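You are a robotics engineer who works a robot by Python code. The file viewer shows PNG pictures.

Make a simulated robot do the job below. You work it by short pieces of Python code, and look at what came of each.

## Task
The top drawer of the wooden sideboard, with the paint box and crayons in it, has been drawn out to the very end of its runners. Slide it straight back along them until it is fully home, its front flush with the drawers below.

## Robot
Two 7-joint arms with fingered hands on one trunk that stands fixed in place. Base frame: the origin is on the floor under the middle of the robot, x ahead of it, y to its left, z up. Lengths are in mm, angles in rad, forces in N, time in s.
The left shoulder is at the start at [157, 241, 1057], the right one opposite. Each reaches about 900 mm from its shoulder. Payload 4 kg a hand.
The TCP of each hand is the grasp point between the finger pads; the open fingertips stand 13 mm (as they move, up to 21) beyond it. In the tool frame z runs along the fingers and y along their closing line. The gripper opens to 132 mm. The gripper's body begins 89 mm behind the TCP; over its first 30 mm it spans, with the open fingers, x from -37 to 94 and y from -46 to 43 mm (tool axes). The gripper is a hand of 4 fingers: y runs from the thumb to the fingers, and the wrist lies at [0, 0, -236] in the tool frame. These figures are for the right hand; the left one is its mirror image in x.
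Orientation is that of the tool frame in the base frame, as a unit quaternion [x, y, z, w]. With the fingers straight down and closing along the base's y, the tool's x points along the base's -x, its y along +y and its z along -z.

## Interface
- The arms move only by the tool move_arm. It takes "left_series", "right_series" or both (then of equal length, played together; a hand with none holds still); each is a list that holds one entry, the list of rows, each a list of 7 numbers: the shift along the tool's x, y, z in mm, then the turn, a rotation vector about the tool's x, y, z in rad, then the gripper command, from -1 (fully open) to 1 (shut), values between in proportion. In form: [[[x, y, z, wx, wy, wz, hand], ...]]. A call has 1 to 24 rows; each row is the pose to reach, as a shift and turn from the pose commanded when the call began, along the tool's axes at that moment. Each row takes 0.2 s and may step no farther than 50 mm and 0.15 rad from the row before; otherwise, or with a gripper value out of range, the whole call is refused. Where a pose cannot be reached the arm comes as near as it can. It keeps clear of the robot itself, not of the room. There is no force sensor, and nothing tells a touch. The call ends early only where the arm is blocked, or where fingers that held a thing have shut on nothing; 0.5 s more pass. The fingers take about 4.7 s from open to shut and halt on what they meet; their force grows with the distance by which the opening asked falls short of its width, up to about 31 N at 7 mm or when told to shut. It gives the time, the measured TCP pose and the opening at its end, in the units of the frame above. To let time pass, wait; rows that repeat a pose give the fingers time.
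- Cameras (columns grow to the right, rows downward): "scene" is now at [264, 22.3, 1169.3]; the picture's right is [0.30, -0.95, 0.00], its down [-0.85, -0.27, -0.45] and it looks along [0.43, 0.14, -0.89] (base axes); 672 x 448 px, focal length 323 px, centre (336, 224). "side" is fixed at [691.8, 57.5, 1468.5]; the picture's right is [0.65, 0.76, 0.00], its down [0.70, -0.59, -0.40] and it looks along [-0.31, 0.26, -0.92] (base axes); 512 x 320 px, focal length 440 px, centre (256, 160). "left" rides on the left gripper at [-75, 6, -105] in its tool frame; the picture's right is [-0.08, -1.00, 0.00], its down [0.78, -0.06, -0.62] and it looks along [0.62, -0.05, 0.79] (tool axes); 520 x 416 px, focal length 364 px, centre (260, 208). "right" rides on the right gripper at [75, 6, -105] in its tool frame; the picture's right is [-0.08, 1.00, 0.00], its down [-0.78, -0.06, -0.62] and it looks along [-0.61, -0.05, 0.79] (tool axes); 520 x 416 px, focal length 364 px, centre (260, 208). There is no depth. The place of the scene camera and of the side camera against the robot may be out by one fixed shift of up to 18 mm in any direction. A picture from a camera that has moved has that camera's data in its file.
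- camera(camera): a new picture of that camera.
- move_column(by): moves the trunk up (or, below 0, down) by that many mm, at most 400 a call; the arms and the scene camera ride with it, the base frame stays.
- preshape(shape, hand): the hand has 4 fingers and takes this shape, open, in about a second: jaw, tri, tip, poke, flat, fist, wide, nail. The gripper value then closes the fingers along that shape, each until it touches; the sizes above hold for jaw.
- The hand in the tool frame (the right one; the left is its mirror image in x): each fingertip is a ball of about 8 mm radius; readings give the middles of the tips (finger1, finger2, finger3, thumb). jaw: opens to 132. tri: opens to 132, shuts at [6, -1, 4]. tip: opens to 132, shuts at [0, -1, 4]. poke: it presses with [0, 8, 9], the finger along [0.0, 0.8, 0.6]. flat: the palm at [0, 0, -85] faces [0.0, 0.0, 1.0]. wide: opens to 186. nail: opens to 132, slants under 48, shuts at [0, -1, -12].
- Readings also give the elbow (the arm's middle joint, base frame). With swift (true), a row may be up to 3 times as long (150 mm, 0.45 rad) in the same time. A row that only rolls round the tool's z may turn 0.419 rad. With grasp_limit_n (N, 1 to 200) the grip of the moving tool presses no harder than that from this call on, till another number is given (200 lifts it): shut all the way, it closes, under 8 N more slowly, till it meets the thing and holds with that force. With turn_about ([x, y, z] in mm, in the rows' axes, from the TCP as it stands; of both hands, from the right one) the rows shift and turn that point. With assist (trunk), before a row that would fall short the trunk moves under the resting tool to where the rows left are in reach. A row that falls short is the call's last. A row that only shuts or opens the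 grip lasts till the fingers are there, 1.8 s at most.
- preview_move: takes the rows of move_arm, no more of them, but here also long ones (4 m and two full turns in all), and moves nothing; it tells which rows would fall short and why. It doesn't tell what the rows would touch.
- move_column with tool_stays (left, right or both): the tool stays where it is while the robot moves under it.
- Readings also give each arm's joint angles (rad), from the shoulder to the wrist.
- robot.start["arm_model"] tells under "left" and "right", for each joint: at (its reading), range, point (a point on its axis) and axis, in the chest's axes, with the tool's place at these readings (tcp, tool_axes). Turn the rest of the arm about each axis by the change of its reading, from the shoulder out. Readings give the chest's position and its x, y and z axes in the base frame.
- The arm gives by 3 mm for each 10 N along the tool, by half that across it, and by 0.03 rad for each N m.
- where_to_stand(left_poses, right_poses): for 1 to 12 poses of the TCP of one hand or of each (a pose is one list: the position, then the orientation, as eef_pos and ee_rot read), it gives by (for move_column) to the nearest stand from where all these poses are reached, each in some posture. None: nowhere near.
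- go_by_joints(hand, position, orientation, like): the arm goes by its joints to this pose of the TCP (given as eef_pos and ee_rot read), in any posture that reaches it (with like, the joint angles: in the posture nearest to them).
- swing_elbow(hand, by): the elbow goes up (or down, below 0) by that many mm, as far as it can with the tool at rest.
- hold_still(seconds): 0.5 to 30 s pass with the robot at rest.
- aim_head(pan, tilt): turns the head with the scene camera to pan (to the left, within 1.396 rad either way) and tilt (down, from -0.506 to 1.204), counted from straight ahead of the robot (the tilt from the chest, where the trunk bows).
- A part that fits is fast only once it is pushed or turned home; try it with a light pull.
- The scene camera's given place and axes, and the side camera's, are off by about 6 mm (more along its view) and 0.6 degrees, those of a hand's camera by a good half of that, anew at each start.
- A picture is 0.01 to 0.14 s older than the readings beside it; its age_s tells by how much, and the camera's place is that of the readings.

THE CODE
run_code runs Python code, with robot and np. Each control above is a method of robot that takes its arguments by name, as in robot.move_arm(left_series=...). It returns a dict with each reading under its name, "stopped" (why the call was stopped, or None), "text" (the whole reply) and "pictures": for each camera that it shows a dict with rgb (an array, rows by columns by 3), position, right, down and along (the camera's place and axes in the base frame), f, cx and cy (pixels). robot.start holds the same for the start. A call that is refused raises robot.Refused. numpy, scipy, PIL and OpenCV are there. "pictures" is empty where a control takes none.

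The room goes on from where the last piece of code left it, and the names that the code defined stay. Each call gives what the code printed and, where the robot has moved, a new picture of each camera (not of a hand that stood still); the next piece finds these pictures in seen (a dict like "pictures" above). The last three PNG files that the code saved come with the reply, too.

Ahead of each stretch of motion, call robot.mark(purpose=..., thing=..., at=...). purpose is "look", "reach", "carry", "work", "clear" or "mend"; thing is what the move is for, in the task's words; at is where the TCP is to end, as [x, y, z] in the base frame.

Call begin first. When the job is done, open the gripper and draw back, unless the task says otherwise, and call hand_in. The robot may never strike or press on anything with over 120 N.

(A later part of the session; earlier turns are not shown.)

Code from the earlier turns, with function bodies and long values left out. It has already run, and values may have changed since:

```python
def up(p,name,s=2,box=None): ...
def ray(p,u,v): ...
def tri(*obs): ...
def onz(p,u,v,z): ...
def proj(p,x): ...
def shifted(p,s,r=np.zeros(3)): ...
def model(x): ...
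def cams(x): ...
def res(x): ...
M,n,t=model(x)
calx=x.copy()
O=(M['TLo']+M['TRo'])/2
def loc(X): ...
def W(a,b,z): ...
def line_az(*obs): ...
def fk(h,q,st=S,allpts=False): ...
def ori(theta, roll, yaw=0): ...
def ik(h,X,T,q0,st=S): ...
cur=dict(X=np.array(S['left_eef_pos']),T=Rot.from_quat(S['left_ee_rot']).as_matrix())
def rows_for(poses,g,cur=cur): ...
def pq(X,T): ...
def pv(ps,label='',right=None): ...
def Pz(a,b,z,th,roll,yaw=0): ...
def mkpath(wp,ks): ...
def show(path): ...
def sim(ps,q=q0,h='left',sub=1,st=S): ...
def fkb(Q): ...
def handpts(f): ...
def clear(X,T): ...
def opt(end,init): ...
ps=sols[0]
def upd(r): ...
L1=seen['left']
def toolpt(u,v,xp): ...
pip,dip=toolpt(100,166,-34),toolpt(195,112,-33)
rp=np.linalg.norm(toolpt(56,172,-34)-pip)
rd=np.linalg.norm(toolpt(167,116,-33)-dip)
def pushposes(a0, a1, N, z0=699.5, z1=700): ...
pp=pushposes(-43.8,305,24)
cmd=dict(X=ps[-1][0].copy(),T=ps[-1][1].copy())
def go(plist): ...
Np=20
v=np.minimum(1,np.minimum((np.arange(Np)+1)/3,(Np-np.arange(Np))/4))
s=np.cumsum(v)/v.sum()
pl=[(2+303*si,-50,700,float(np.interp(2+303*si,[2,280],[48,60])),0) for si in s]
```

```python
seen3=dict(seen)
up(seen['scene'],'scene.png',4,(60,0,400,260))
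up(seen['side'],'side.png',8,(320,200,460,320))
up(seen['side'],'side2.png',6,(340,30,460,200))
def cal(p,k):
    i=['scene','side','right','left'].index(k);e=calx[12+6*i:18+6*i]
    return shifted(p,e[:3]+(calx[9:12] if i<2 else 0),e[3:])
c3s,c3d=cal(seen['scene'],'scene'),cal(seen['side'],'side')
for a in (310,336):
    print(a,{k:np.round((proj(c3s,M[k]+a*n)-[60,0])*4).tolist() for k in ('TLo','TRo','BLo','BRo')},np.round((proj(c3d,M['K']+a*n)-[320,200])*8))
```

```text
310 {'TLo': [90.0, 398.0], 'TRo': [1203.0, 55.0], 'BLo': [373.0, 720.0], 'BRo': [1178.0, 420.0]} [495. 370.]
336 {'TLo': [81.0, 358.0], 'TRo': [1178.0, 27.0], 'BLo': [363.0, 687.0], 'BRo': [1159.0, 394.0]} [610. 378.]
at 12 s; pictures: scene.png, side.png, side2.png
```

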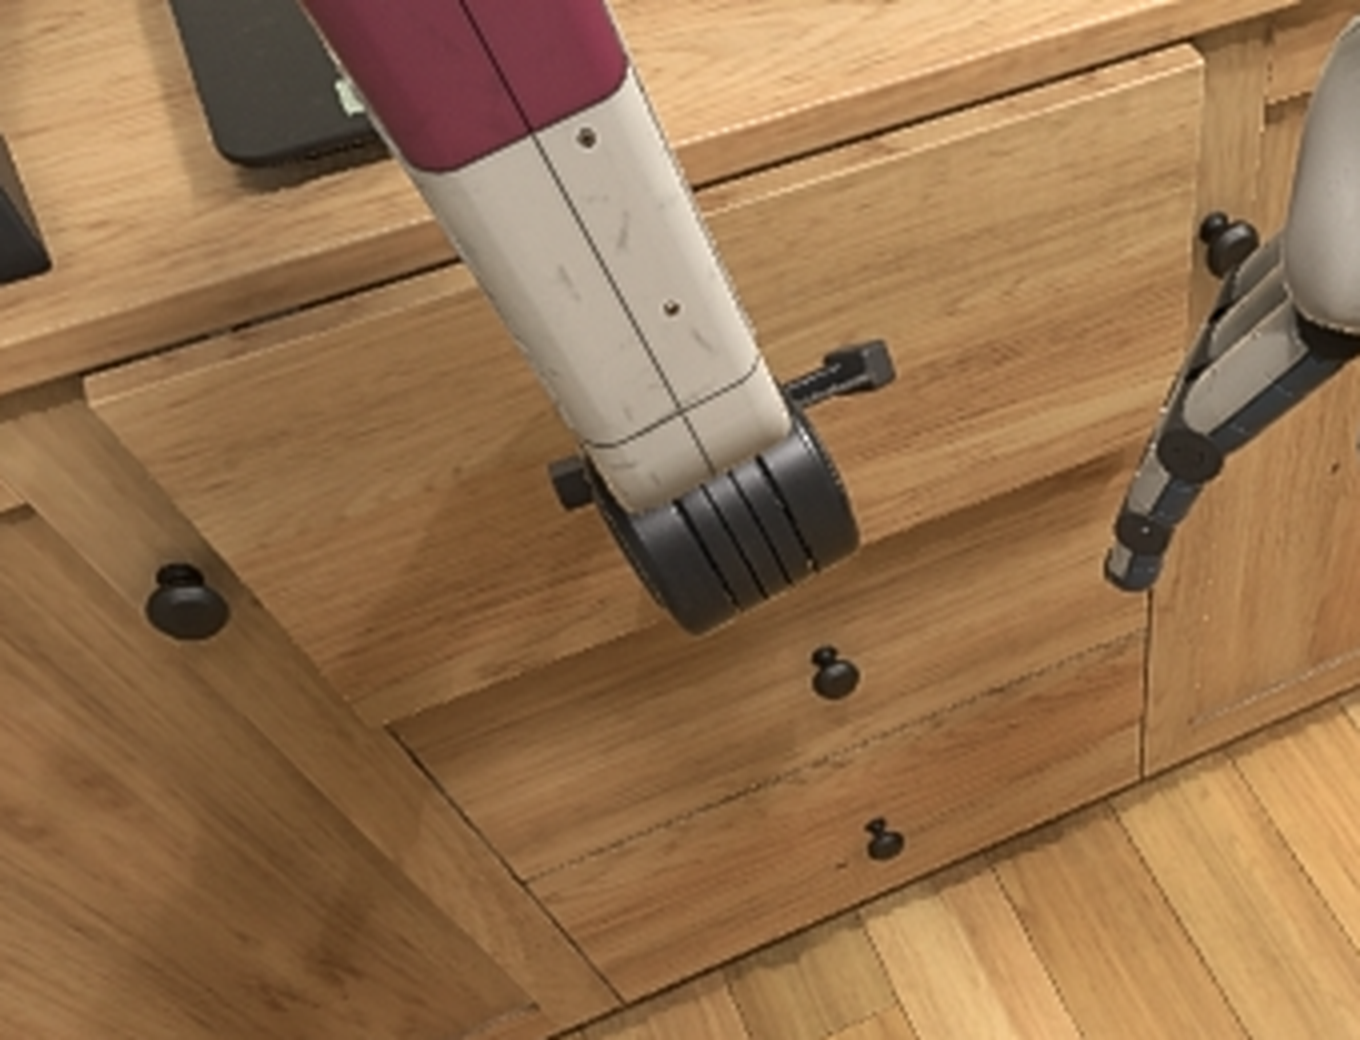

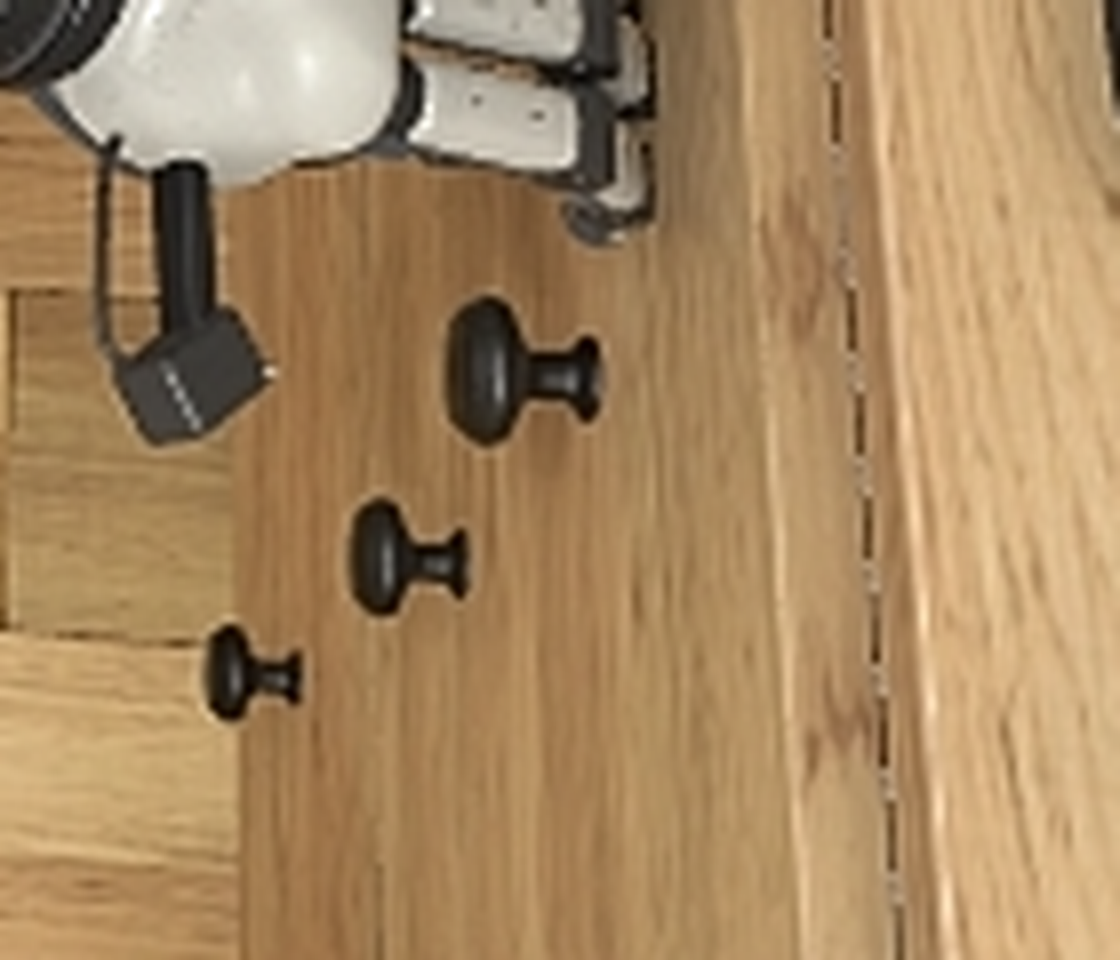

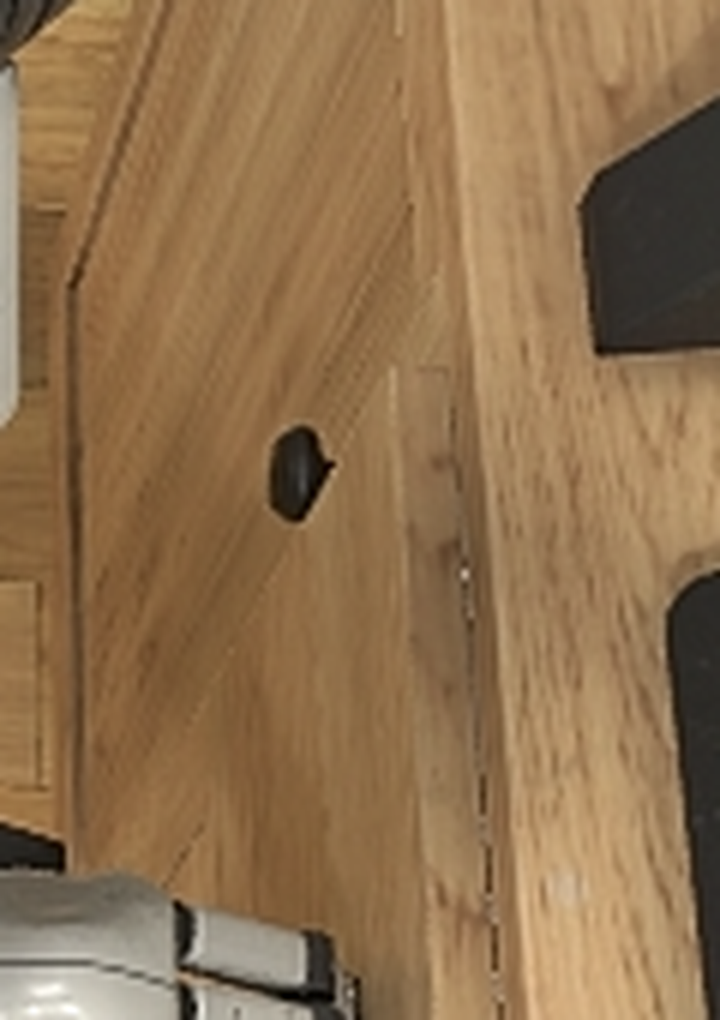

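```python
k2=tri((c3s,60+835/4,679/4),(c3d,320+379/8,200+558/8));k3=tri((c3s,60+884/4,843/4),(c3d,320+228/8,200+674/8))
print(loc(k2[0]),k2[1],loc(k3[0]),k3[1])
def onb(p,u,v,b):
    o_,d=ray(p,u,v);return o_+d*(b-(o_-O)@t)/(d@t)
for uv in ((486,371),(379,558),(228,674)): print(loc(onb(c3d,320+uv[0]/8,200+uv[1]/8,0)))
# image-line extrapolation: the three knobs are collinear when flush
for vv in (378,380): print('flush u',379+(379-228)*(558-vv)/(674-558),'gap mm',(379+(379-228)*(558-vv)/(674-558)-486)/(115/26))
pv([Pz(336,-50,700,60,0)],'last')
```

```text
[314.8  -1.5 422.2] [0.6, 0.6] [315.4  -2.  187.3] [1.0, 1.0]
[285.1  -0.  659.7]
[313.3  -0.  427.2]
[313.5  -0.  194.4]
flush u 613.3103448275863 gap mm 28.783208395802113
flush u 610.7068965517242 gap mm 28.194602698650684
last ['every row is in reach']
at 12 s; pictures: scene, side
```

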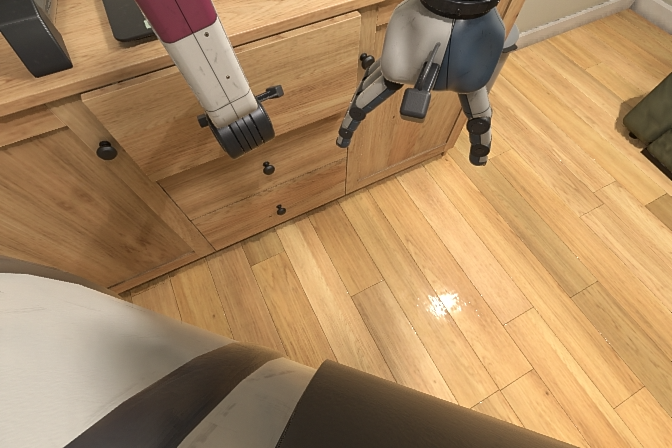

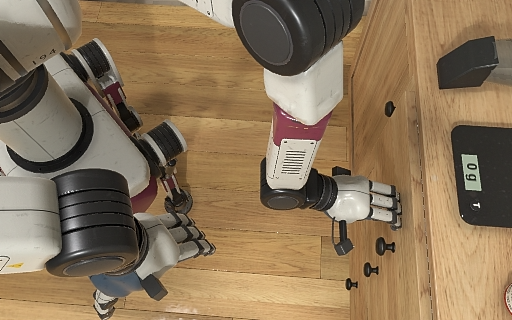

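```python
robot.mark(purpose='work',thing='top drawer',at=[float(v) for v in np.round(W(331,-50,700))])
r4=go([(a,-50,700,60,0) for a in (311,319,326,331,334.5,337)])
up(seen['scene'],'scene.png',4,(60,0,400,260))
up(seen['side'],'side.png',8,(320,200,460,320))
up(seen['side'],'side2.png',6,(340,30,460,200))
```

```text
time: 13.1
left_eef_pos: [696.7, 416.0, 699.4]
left_ee_rot: [0.334, 0.8, 0.461, 0.188]
left_gripper_width: 4.8
left_shape: jaw
left_fingertips: [[-23.8, -1.7, 3.1], [-0.4, 0.6, 0.7], [22.8, -0.8, 2.2], [-0.1, -13.0, 1.9]]
left_joint angles: [2.306, 0.176, 0.066, 1.778, 0.719, 1.042, -0.18]
left_elbow: [490.9, 299.6, 1127.8]
right_eef_pos: [528.7, 21.4, 873.7]
right_ee_rot: [0.0, 1.0, 0.001, 0.001]
right_gripper_width: 131.7
right_shape: jaw
right_fingertips: [[23.8, 74.2, 5.1], [0.1, 73.6, 5.2], [-23.1, 73.5, 5.5], [0.0, -74.9, 4.8]]
right_joint angles: [2.833, -0.045, 0.81, 1.791, -0.651, -0.878, -0.44]
right_elbow: [404.9, -202.3, 1295.5]
left joints allow a turn about the tool's z of: [1.571, -4.712]
trunk travel left (down, up): [-77.0, 275.0]
chest position: [138.0, -0.9, 1065.8]
chest axes: [[0.9083, 0.0004, -0.4182], [0.0, 1.0, 0.001], [0.4182, -0.0009, 0.9083]]
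head pan, tilt: [0.305, 1.101]
stopped None
TCP [328.3 -50.3 699.4] z [ 0.864 -0.004 -0.504] tips [[330.1, -26.5, 696.2], [329.2, -49.9, 699.6], [329.8, -73.1, 697.8], [323.4, -50.3, 687.2]]
at 13 s; pictures: scene, left, side, scene.png, side.png, side2.png
```

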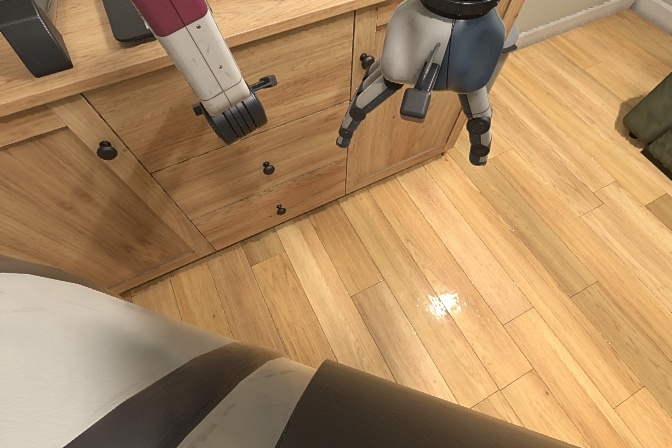

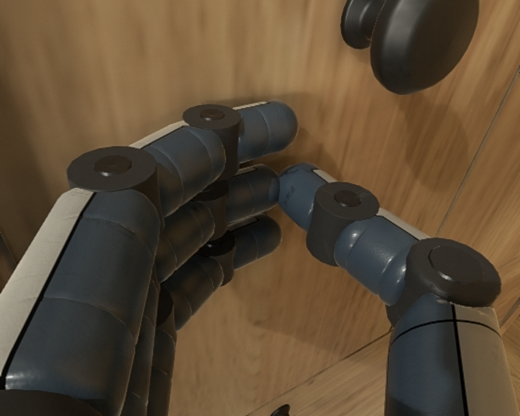

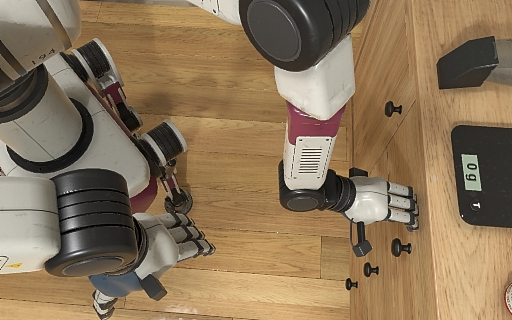

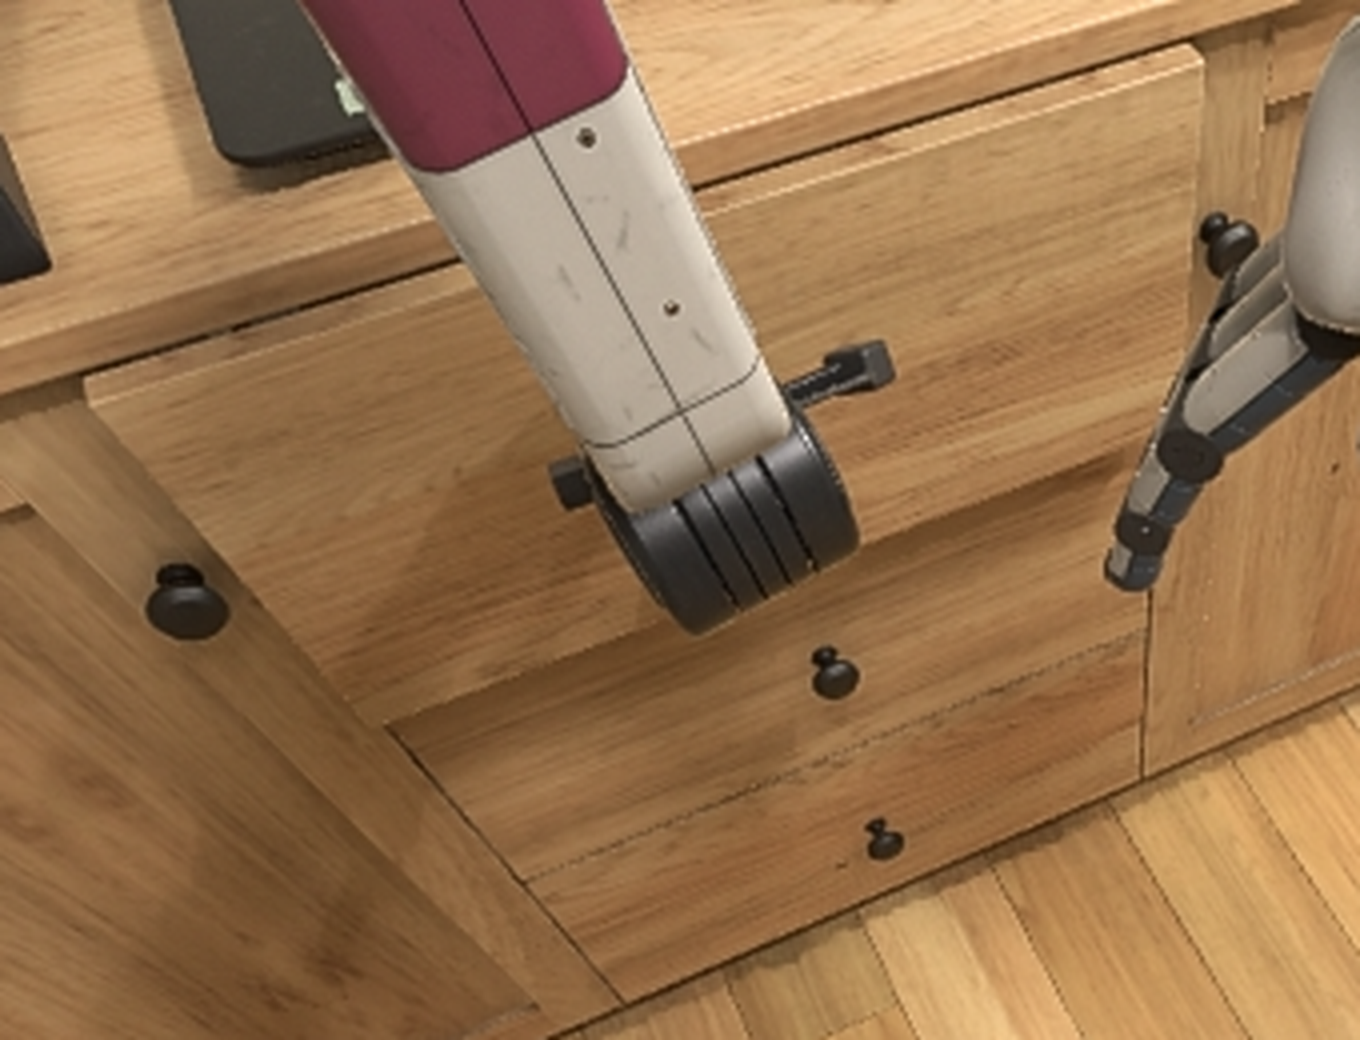

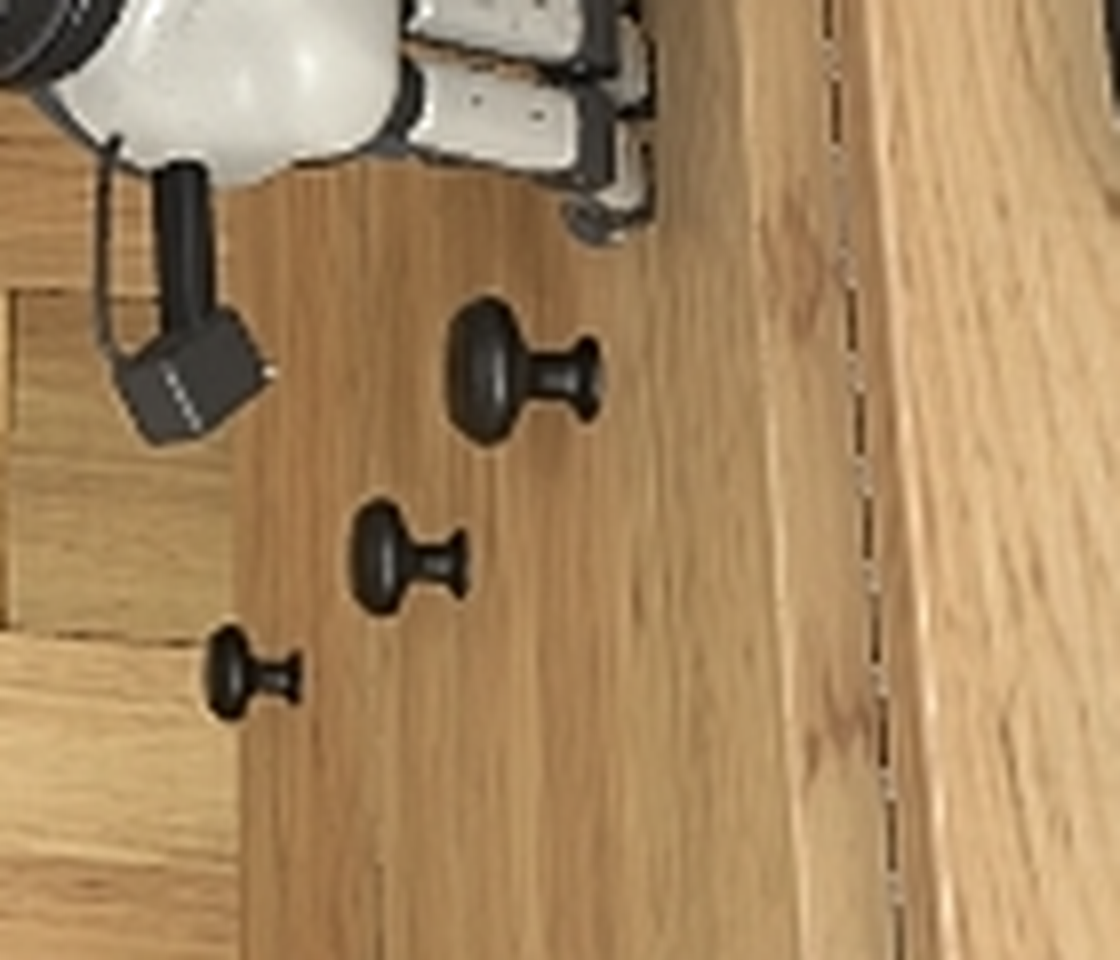

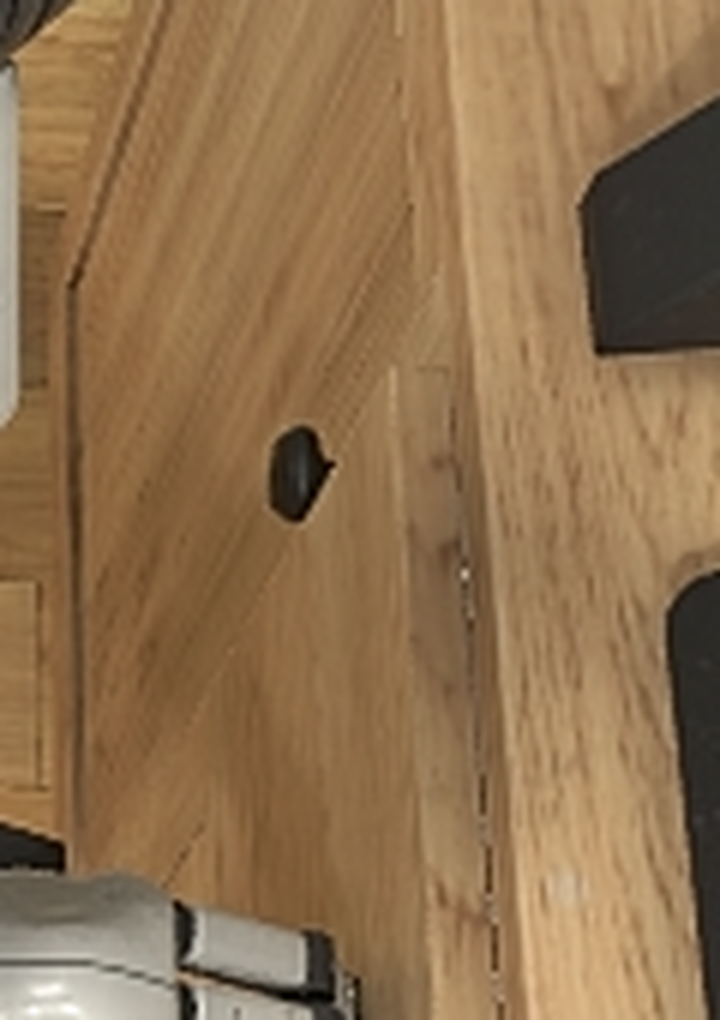

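```python
seen4=dict(seen)
up(seen['scene'],'scene.png',4,(60,0,400,260))
up(seen['side'],'side.png',8,(320,200,460,320))
import cv2
from scipy import ndimage as ndi
def knobs(p):
    g=cv2.resize(p['rgb'][234:295,340:418,0],None,fx=8,fy=8,interpolation=cv2.INTER_CUBIC)<95
    lab,k=ndi.label(ndi.binary_fill_holes(g));out=[]
    for i in range(1,k+1):
        yy,xx=np.nonzero(lab==i)
        if len(xx)>2000:
            u,v=340+(xx.mean()+.5)/8,234+(yy.mean()+.5)/8;print(len(xx),round(u,1),round(v,1),loc(onb(c3d,u,v,0)))
knobs(seen['side'])
Nb=12
v=np.minimum(1,np.minimum((np.arange(Nb)+1)/2,(Nb-np.arange(Nb))/5));s=np.cumsum(v)/v.sum()
back=[(337-150*si,-50-30*si**2,700+40*si**2,60-12*si**2,0) for si in s]
print(np.round(back)[:,:4].T)
pv([Pz(*p) for p in back],'back')
```

```text
17504 362.1 246.4 [253.6  -0.  648.8]
14640 399.7 247.8 [319.2   0.  660. ]
8548 370.1 270.0 [319.6   0.  427.2]
5519 350.9 284.4 [319.8   0.  195.7]
[[329. 313. 298. 282. 266. 250. 234. 219. 206. 196. 190. 187.]
 [-50. -51. -52. -54. -57. -60. -64. -69. -73. -76. -79. -80.]
 [700. 701. 703. 705. 709. 713. 719. 725. 731. 735. 738. 740.]
 [ 60.  60.  59.  58.  57.  56.  54.  53.  51.  49.  48.  48.]]
back ['every row is in reach']
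at 13 s; pictures: scene, side, scene.png, side.png
```

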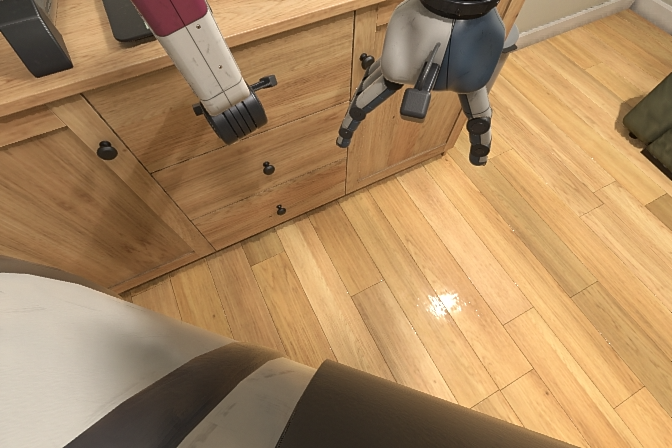

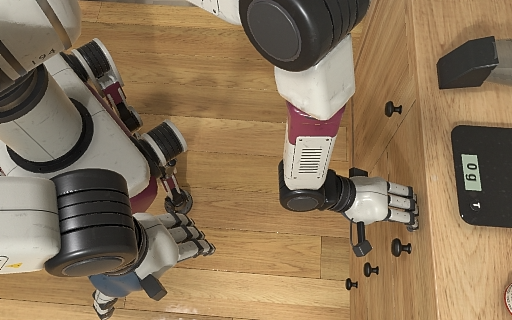

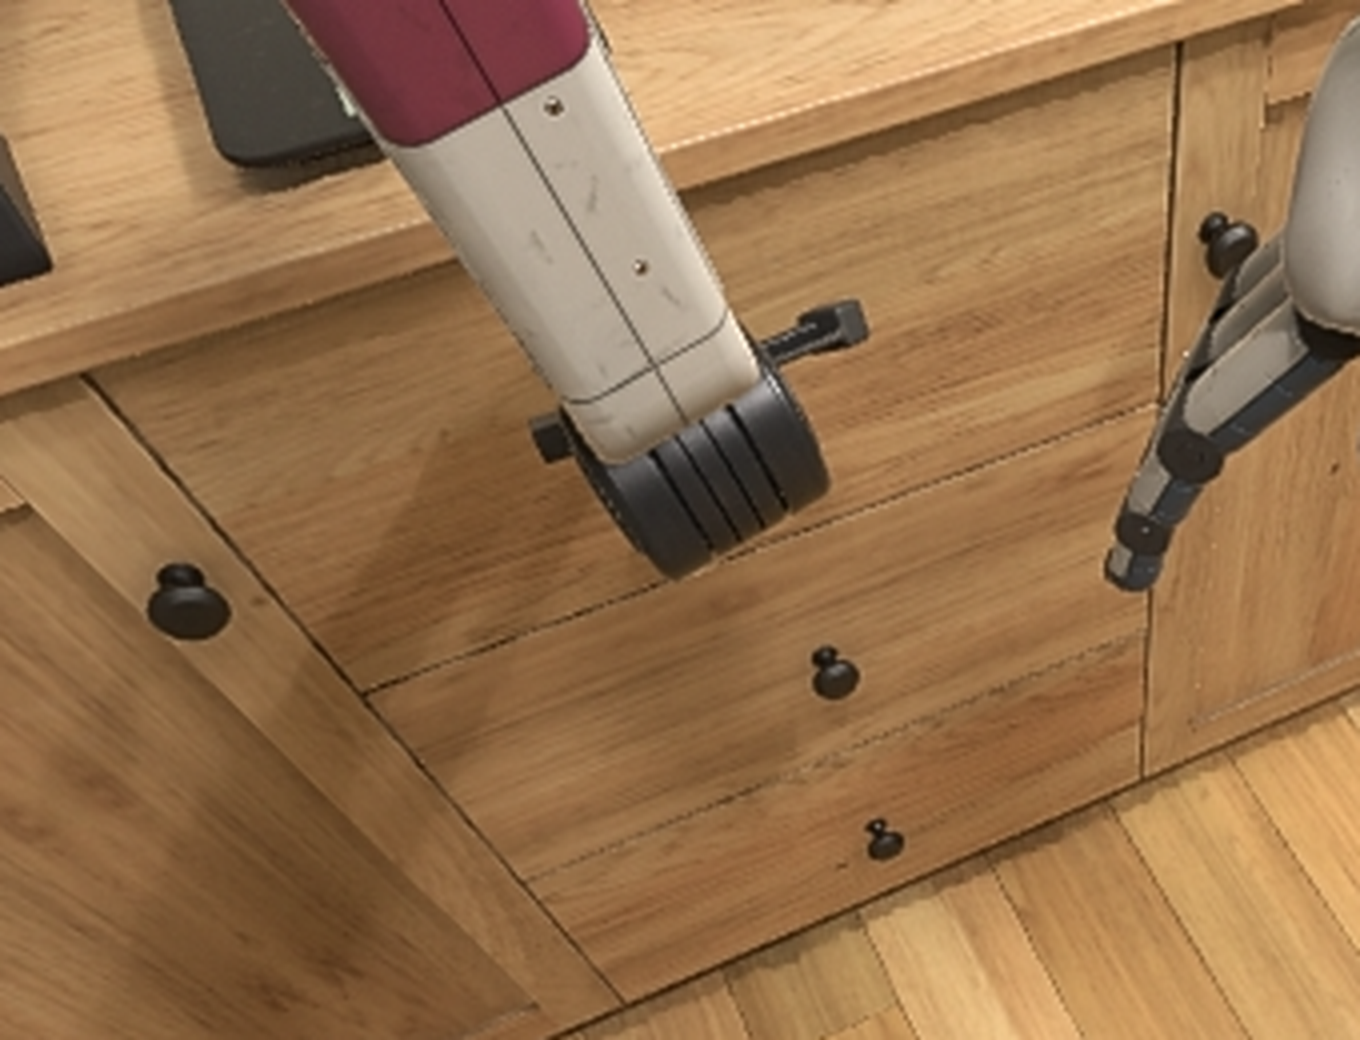

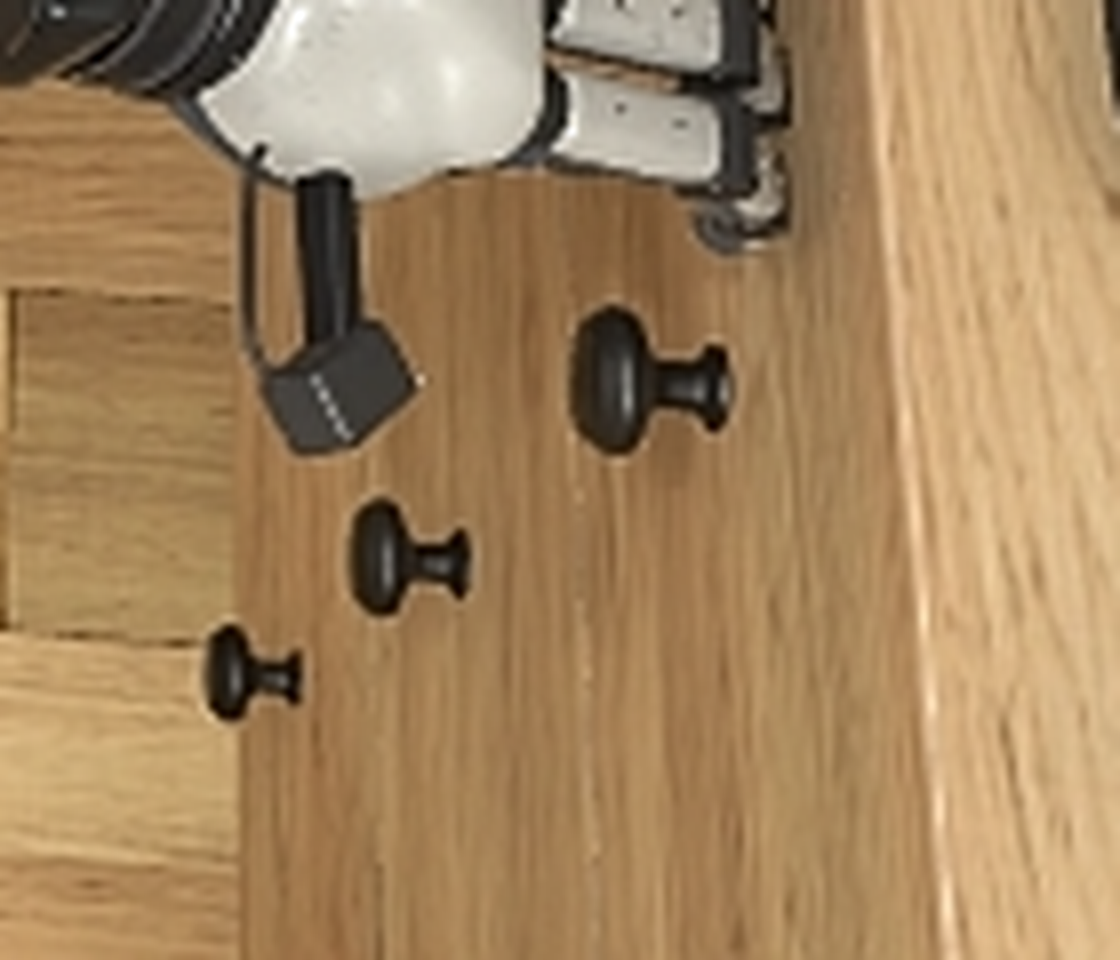

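```python
Nb=18
v=np.minimum(1,np.minimum((np.arange(Nb)+1)/1.5,(Nb-np.arange(Nb))/14));s=np.cumsum(v)/v.sum()
back=[(337-150*si,-50-20*si**2,700+30*si**2,60-8*si**2,0) for si in s]
pz=[Pz(*p) for p in back]
robot.mark(purpose='clear',thing='top drawer',at=[float(v) for v in np.round(pz[-1][0])])
r5=robot.move_arm(left_series=[rows_for(pz,[1,1]+[-1]*(Nb-2),cmd)]);cmd['X'],cmd['T']=pz[-1];upd(r5)
pd=robot.camera(camera='side')['pictures']['side'];knobs(pd)
up(pd,'side.png',8,(320,200,460,320))
```

```text
time: 16.8
left_eef_pos: [582.8, 329.5, 728.9]
left_ee_rot: [0.346, 0.829, 0.407, 0.168]
left_gripper_width: 131.1
left_shape: jaw
left_fingertips: [[-23.3, 73.4, 5.3], [0.1, 74.1, 5.4], [23.5, 73.6, 5.3], [0.0, -75.9, 2.6]]
left_joint angles: [2.47, 0.119, 0.218, 2.227, 0.827, 1.215, -0.052]
left_elbow: [476.9, 276.5, 1180.9]
right_eef_pos: [530.4, 23.4, 874.3]
right_ee_rot: [0.0, 1.0, 0.0, 0.0]
right_gripper_width: 131.7
right_shape: jaw
right_fingertips: [[23.8, 74.2, 5.1], [0.1, 73.6, 5.2], [-23.1, 73.5, 5.5], [0.0, -74.9, 4.8]]
right_joint angles: [2.838, -0.045, 0.812, 1.792, -0.651, -0.88, -0.438]
right_elbow: [404.1, -203.4, 1291.6]
left joints allow a turn about the tool's z of: [1.222, -4.712]
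trunk travel left (down, up): [-77.0, 275.0]
chest position: [139.5, -0.2, 1064.5]
chest axes: [[0.9064, 0.0, -0.4224], [0.0, 1.0, 0.0], [0.4224, 0.0, 0.9064]]
head pan, tilt: [0.305, 1.101]
stopped None
TCP [186.6 -69.4 728.9] z [ 0.79  -0.    -0.613] tips [[235.7, -45.8, 783.6], [236.2, -69.2, 784.2], [235.9, -92.6, 783.9], [142.1, -69.7, 667.3]]
14484 399.7 247.8 [319.3  -0.  659.7]
8562 370.1 270.0 [319.6  -0.  427.2]
5534 350.9 284.4 [319.8  -0.  196. ]
at 17 s; pictures: scene, left, side, side.png
```

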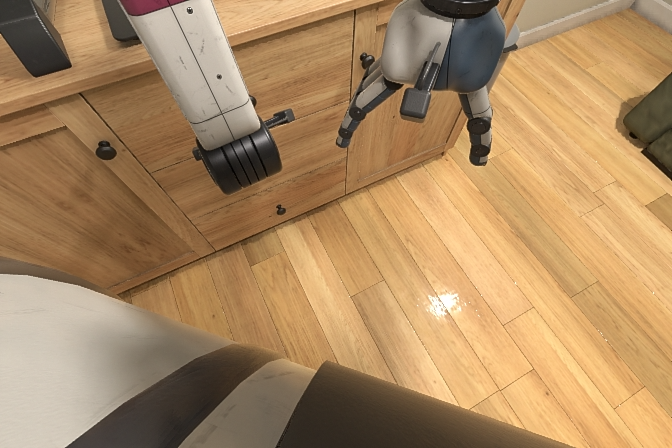

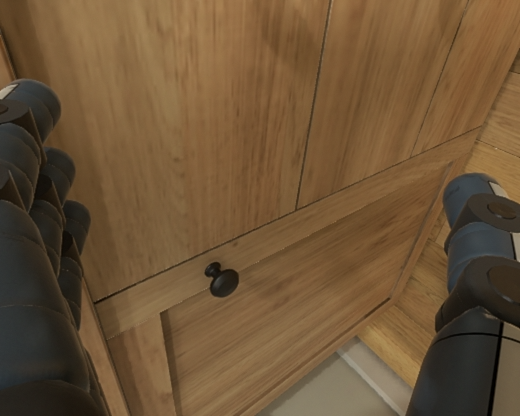

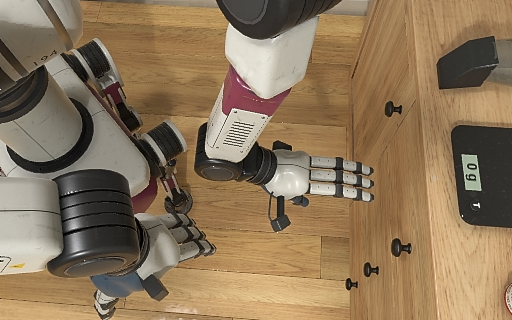

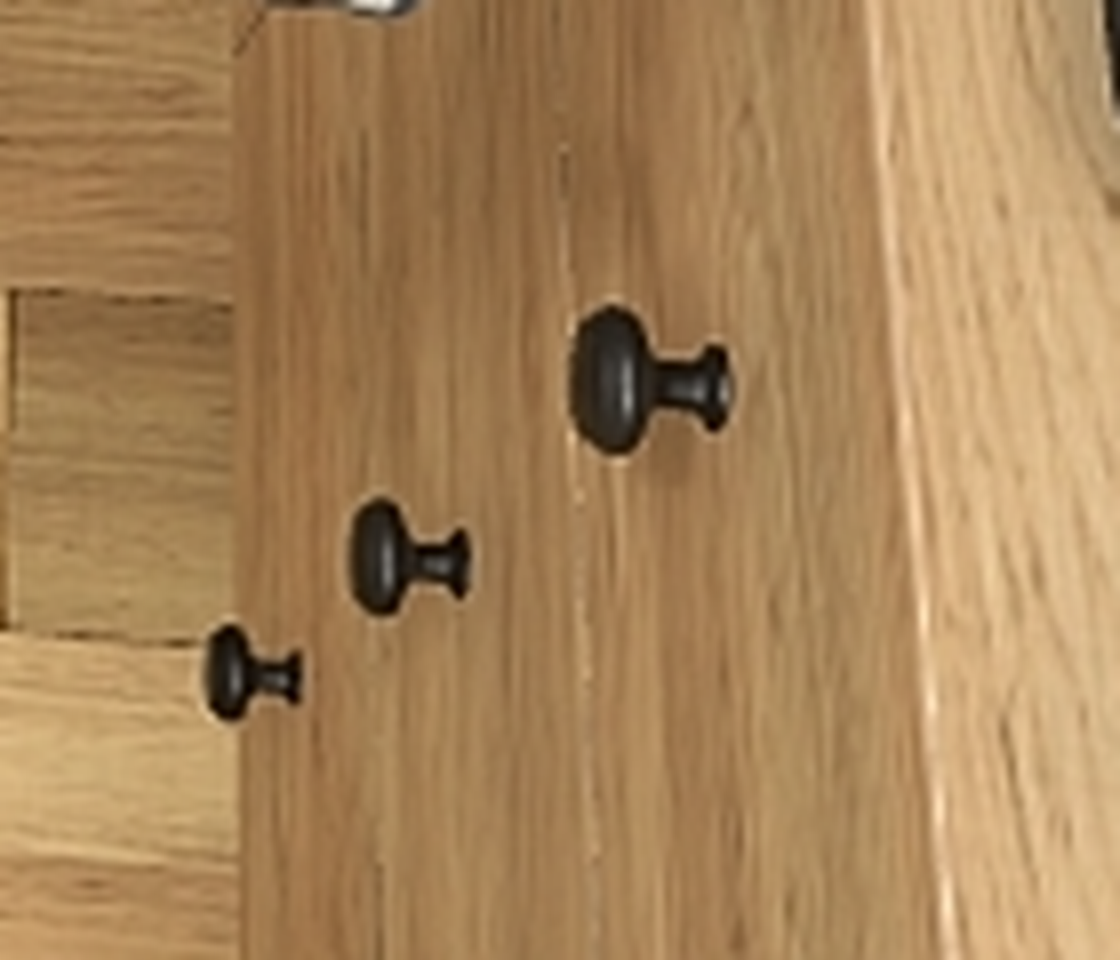

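Request:
hand_in()

```text
Handed in.
```

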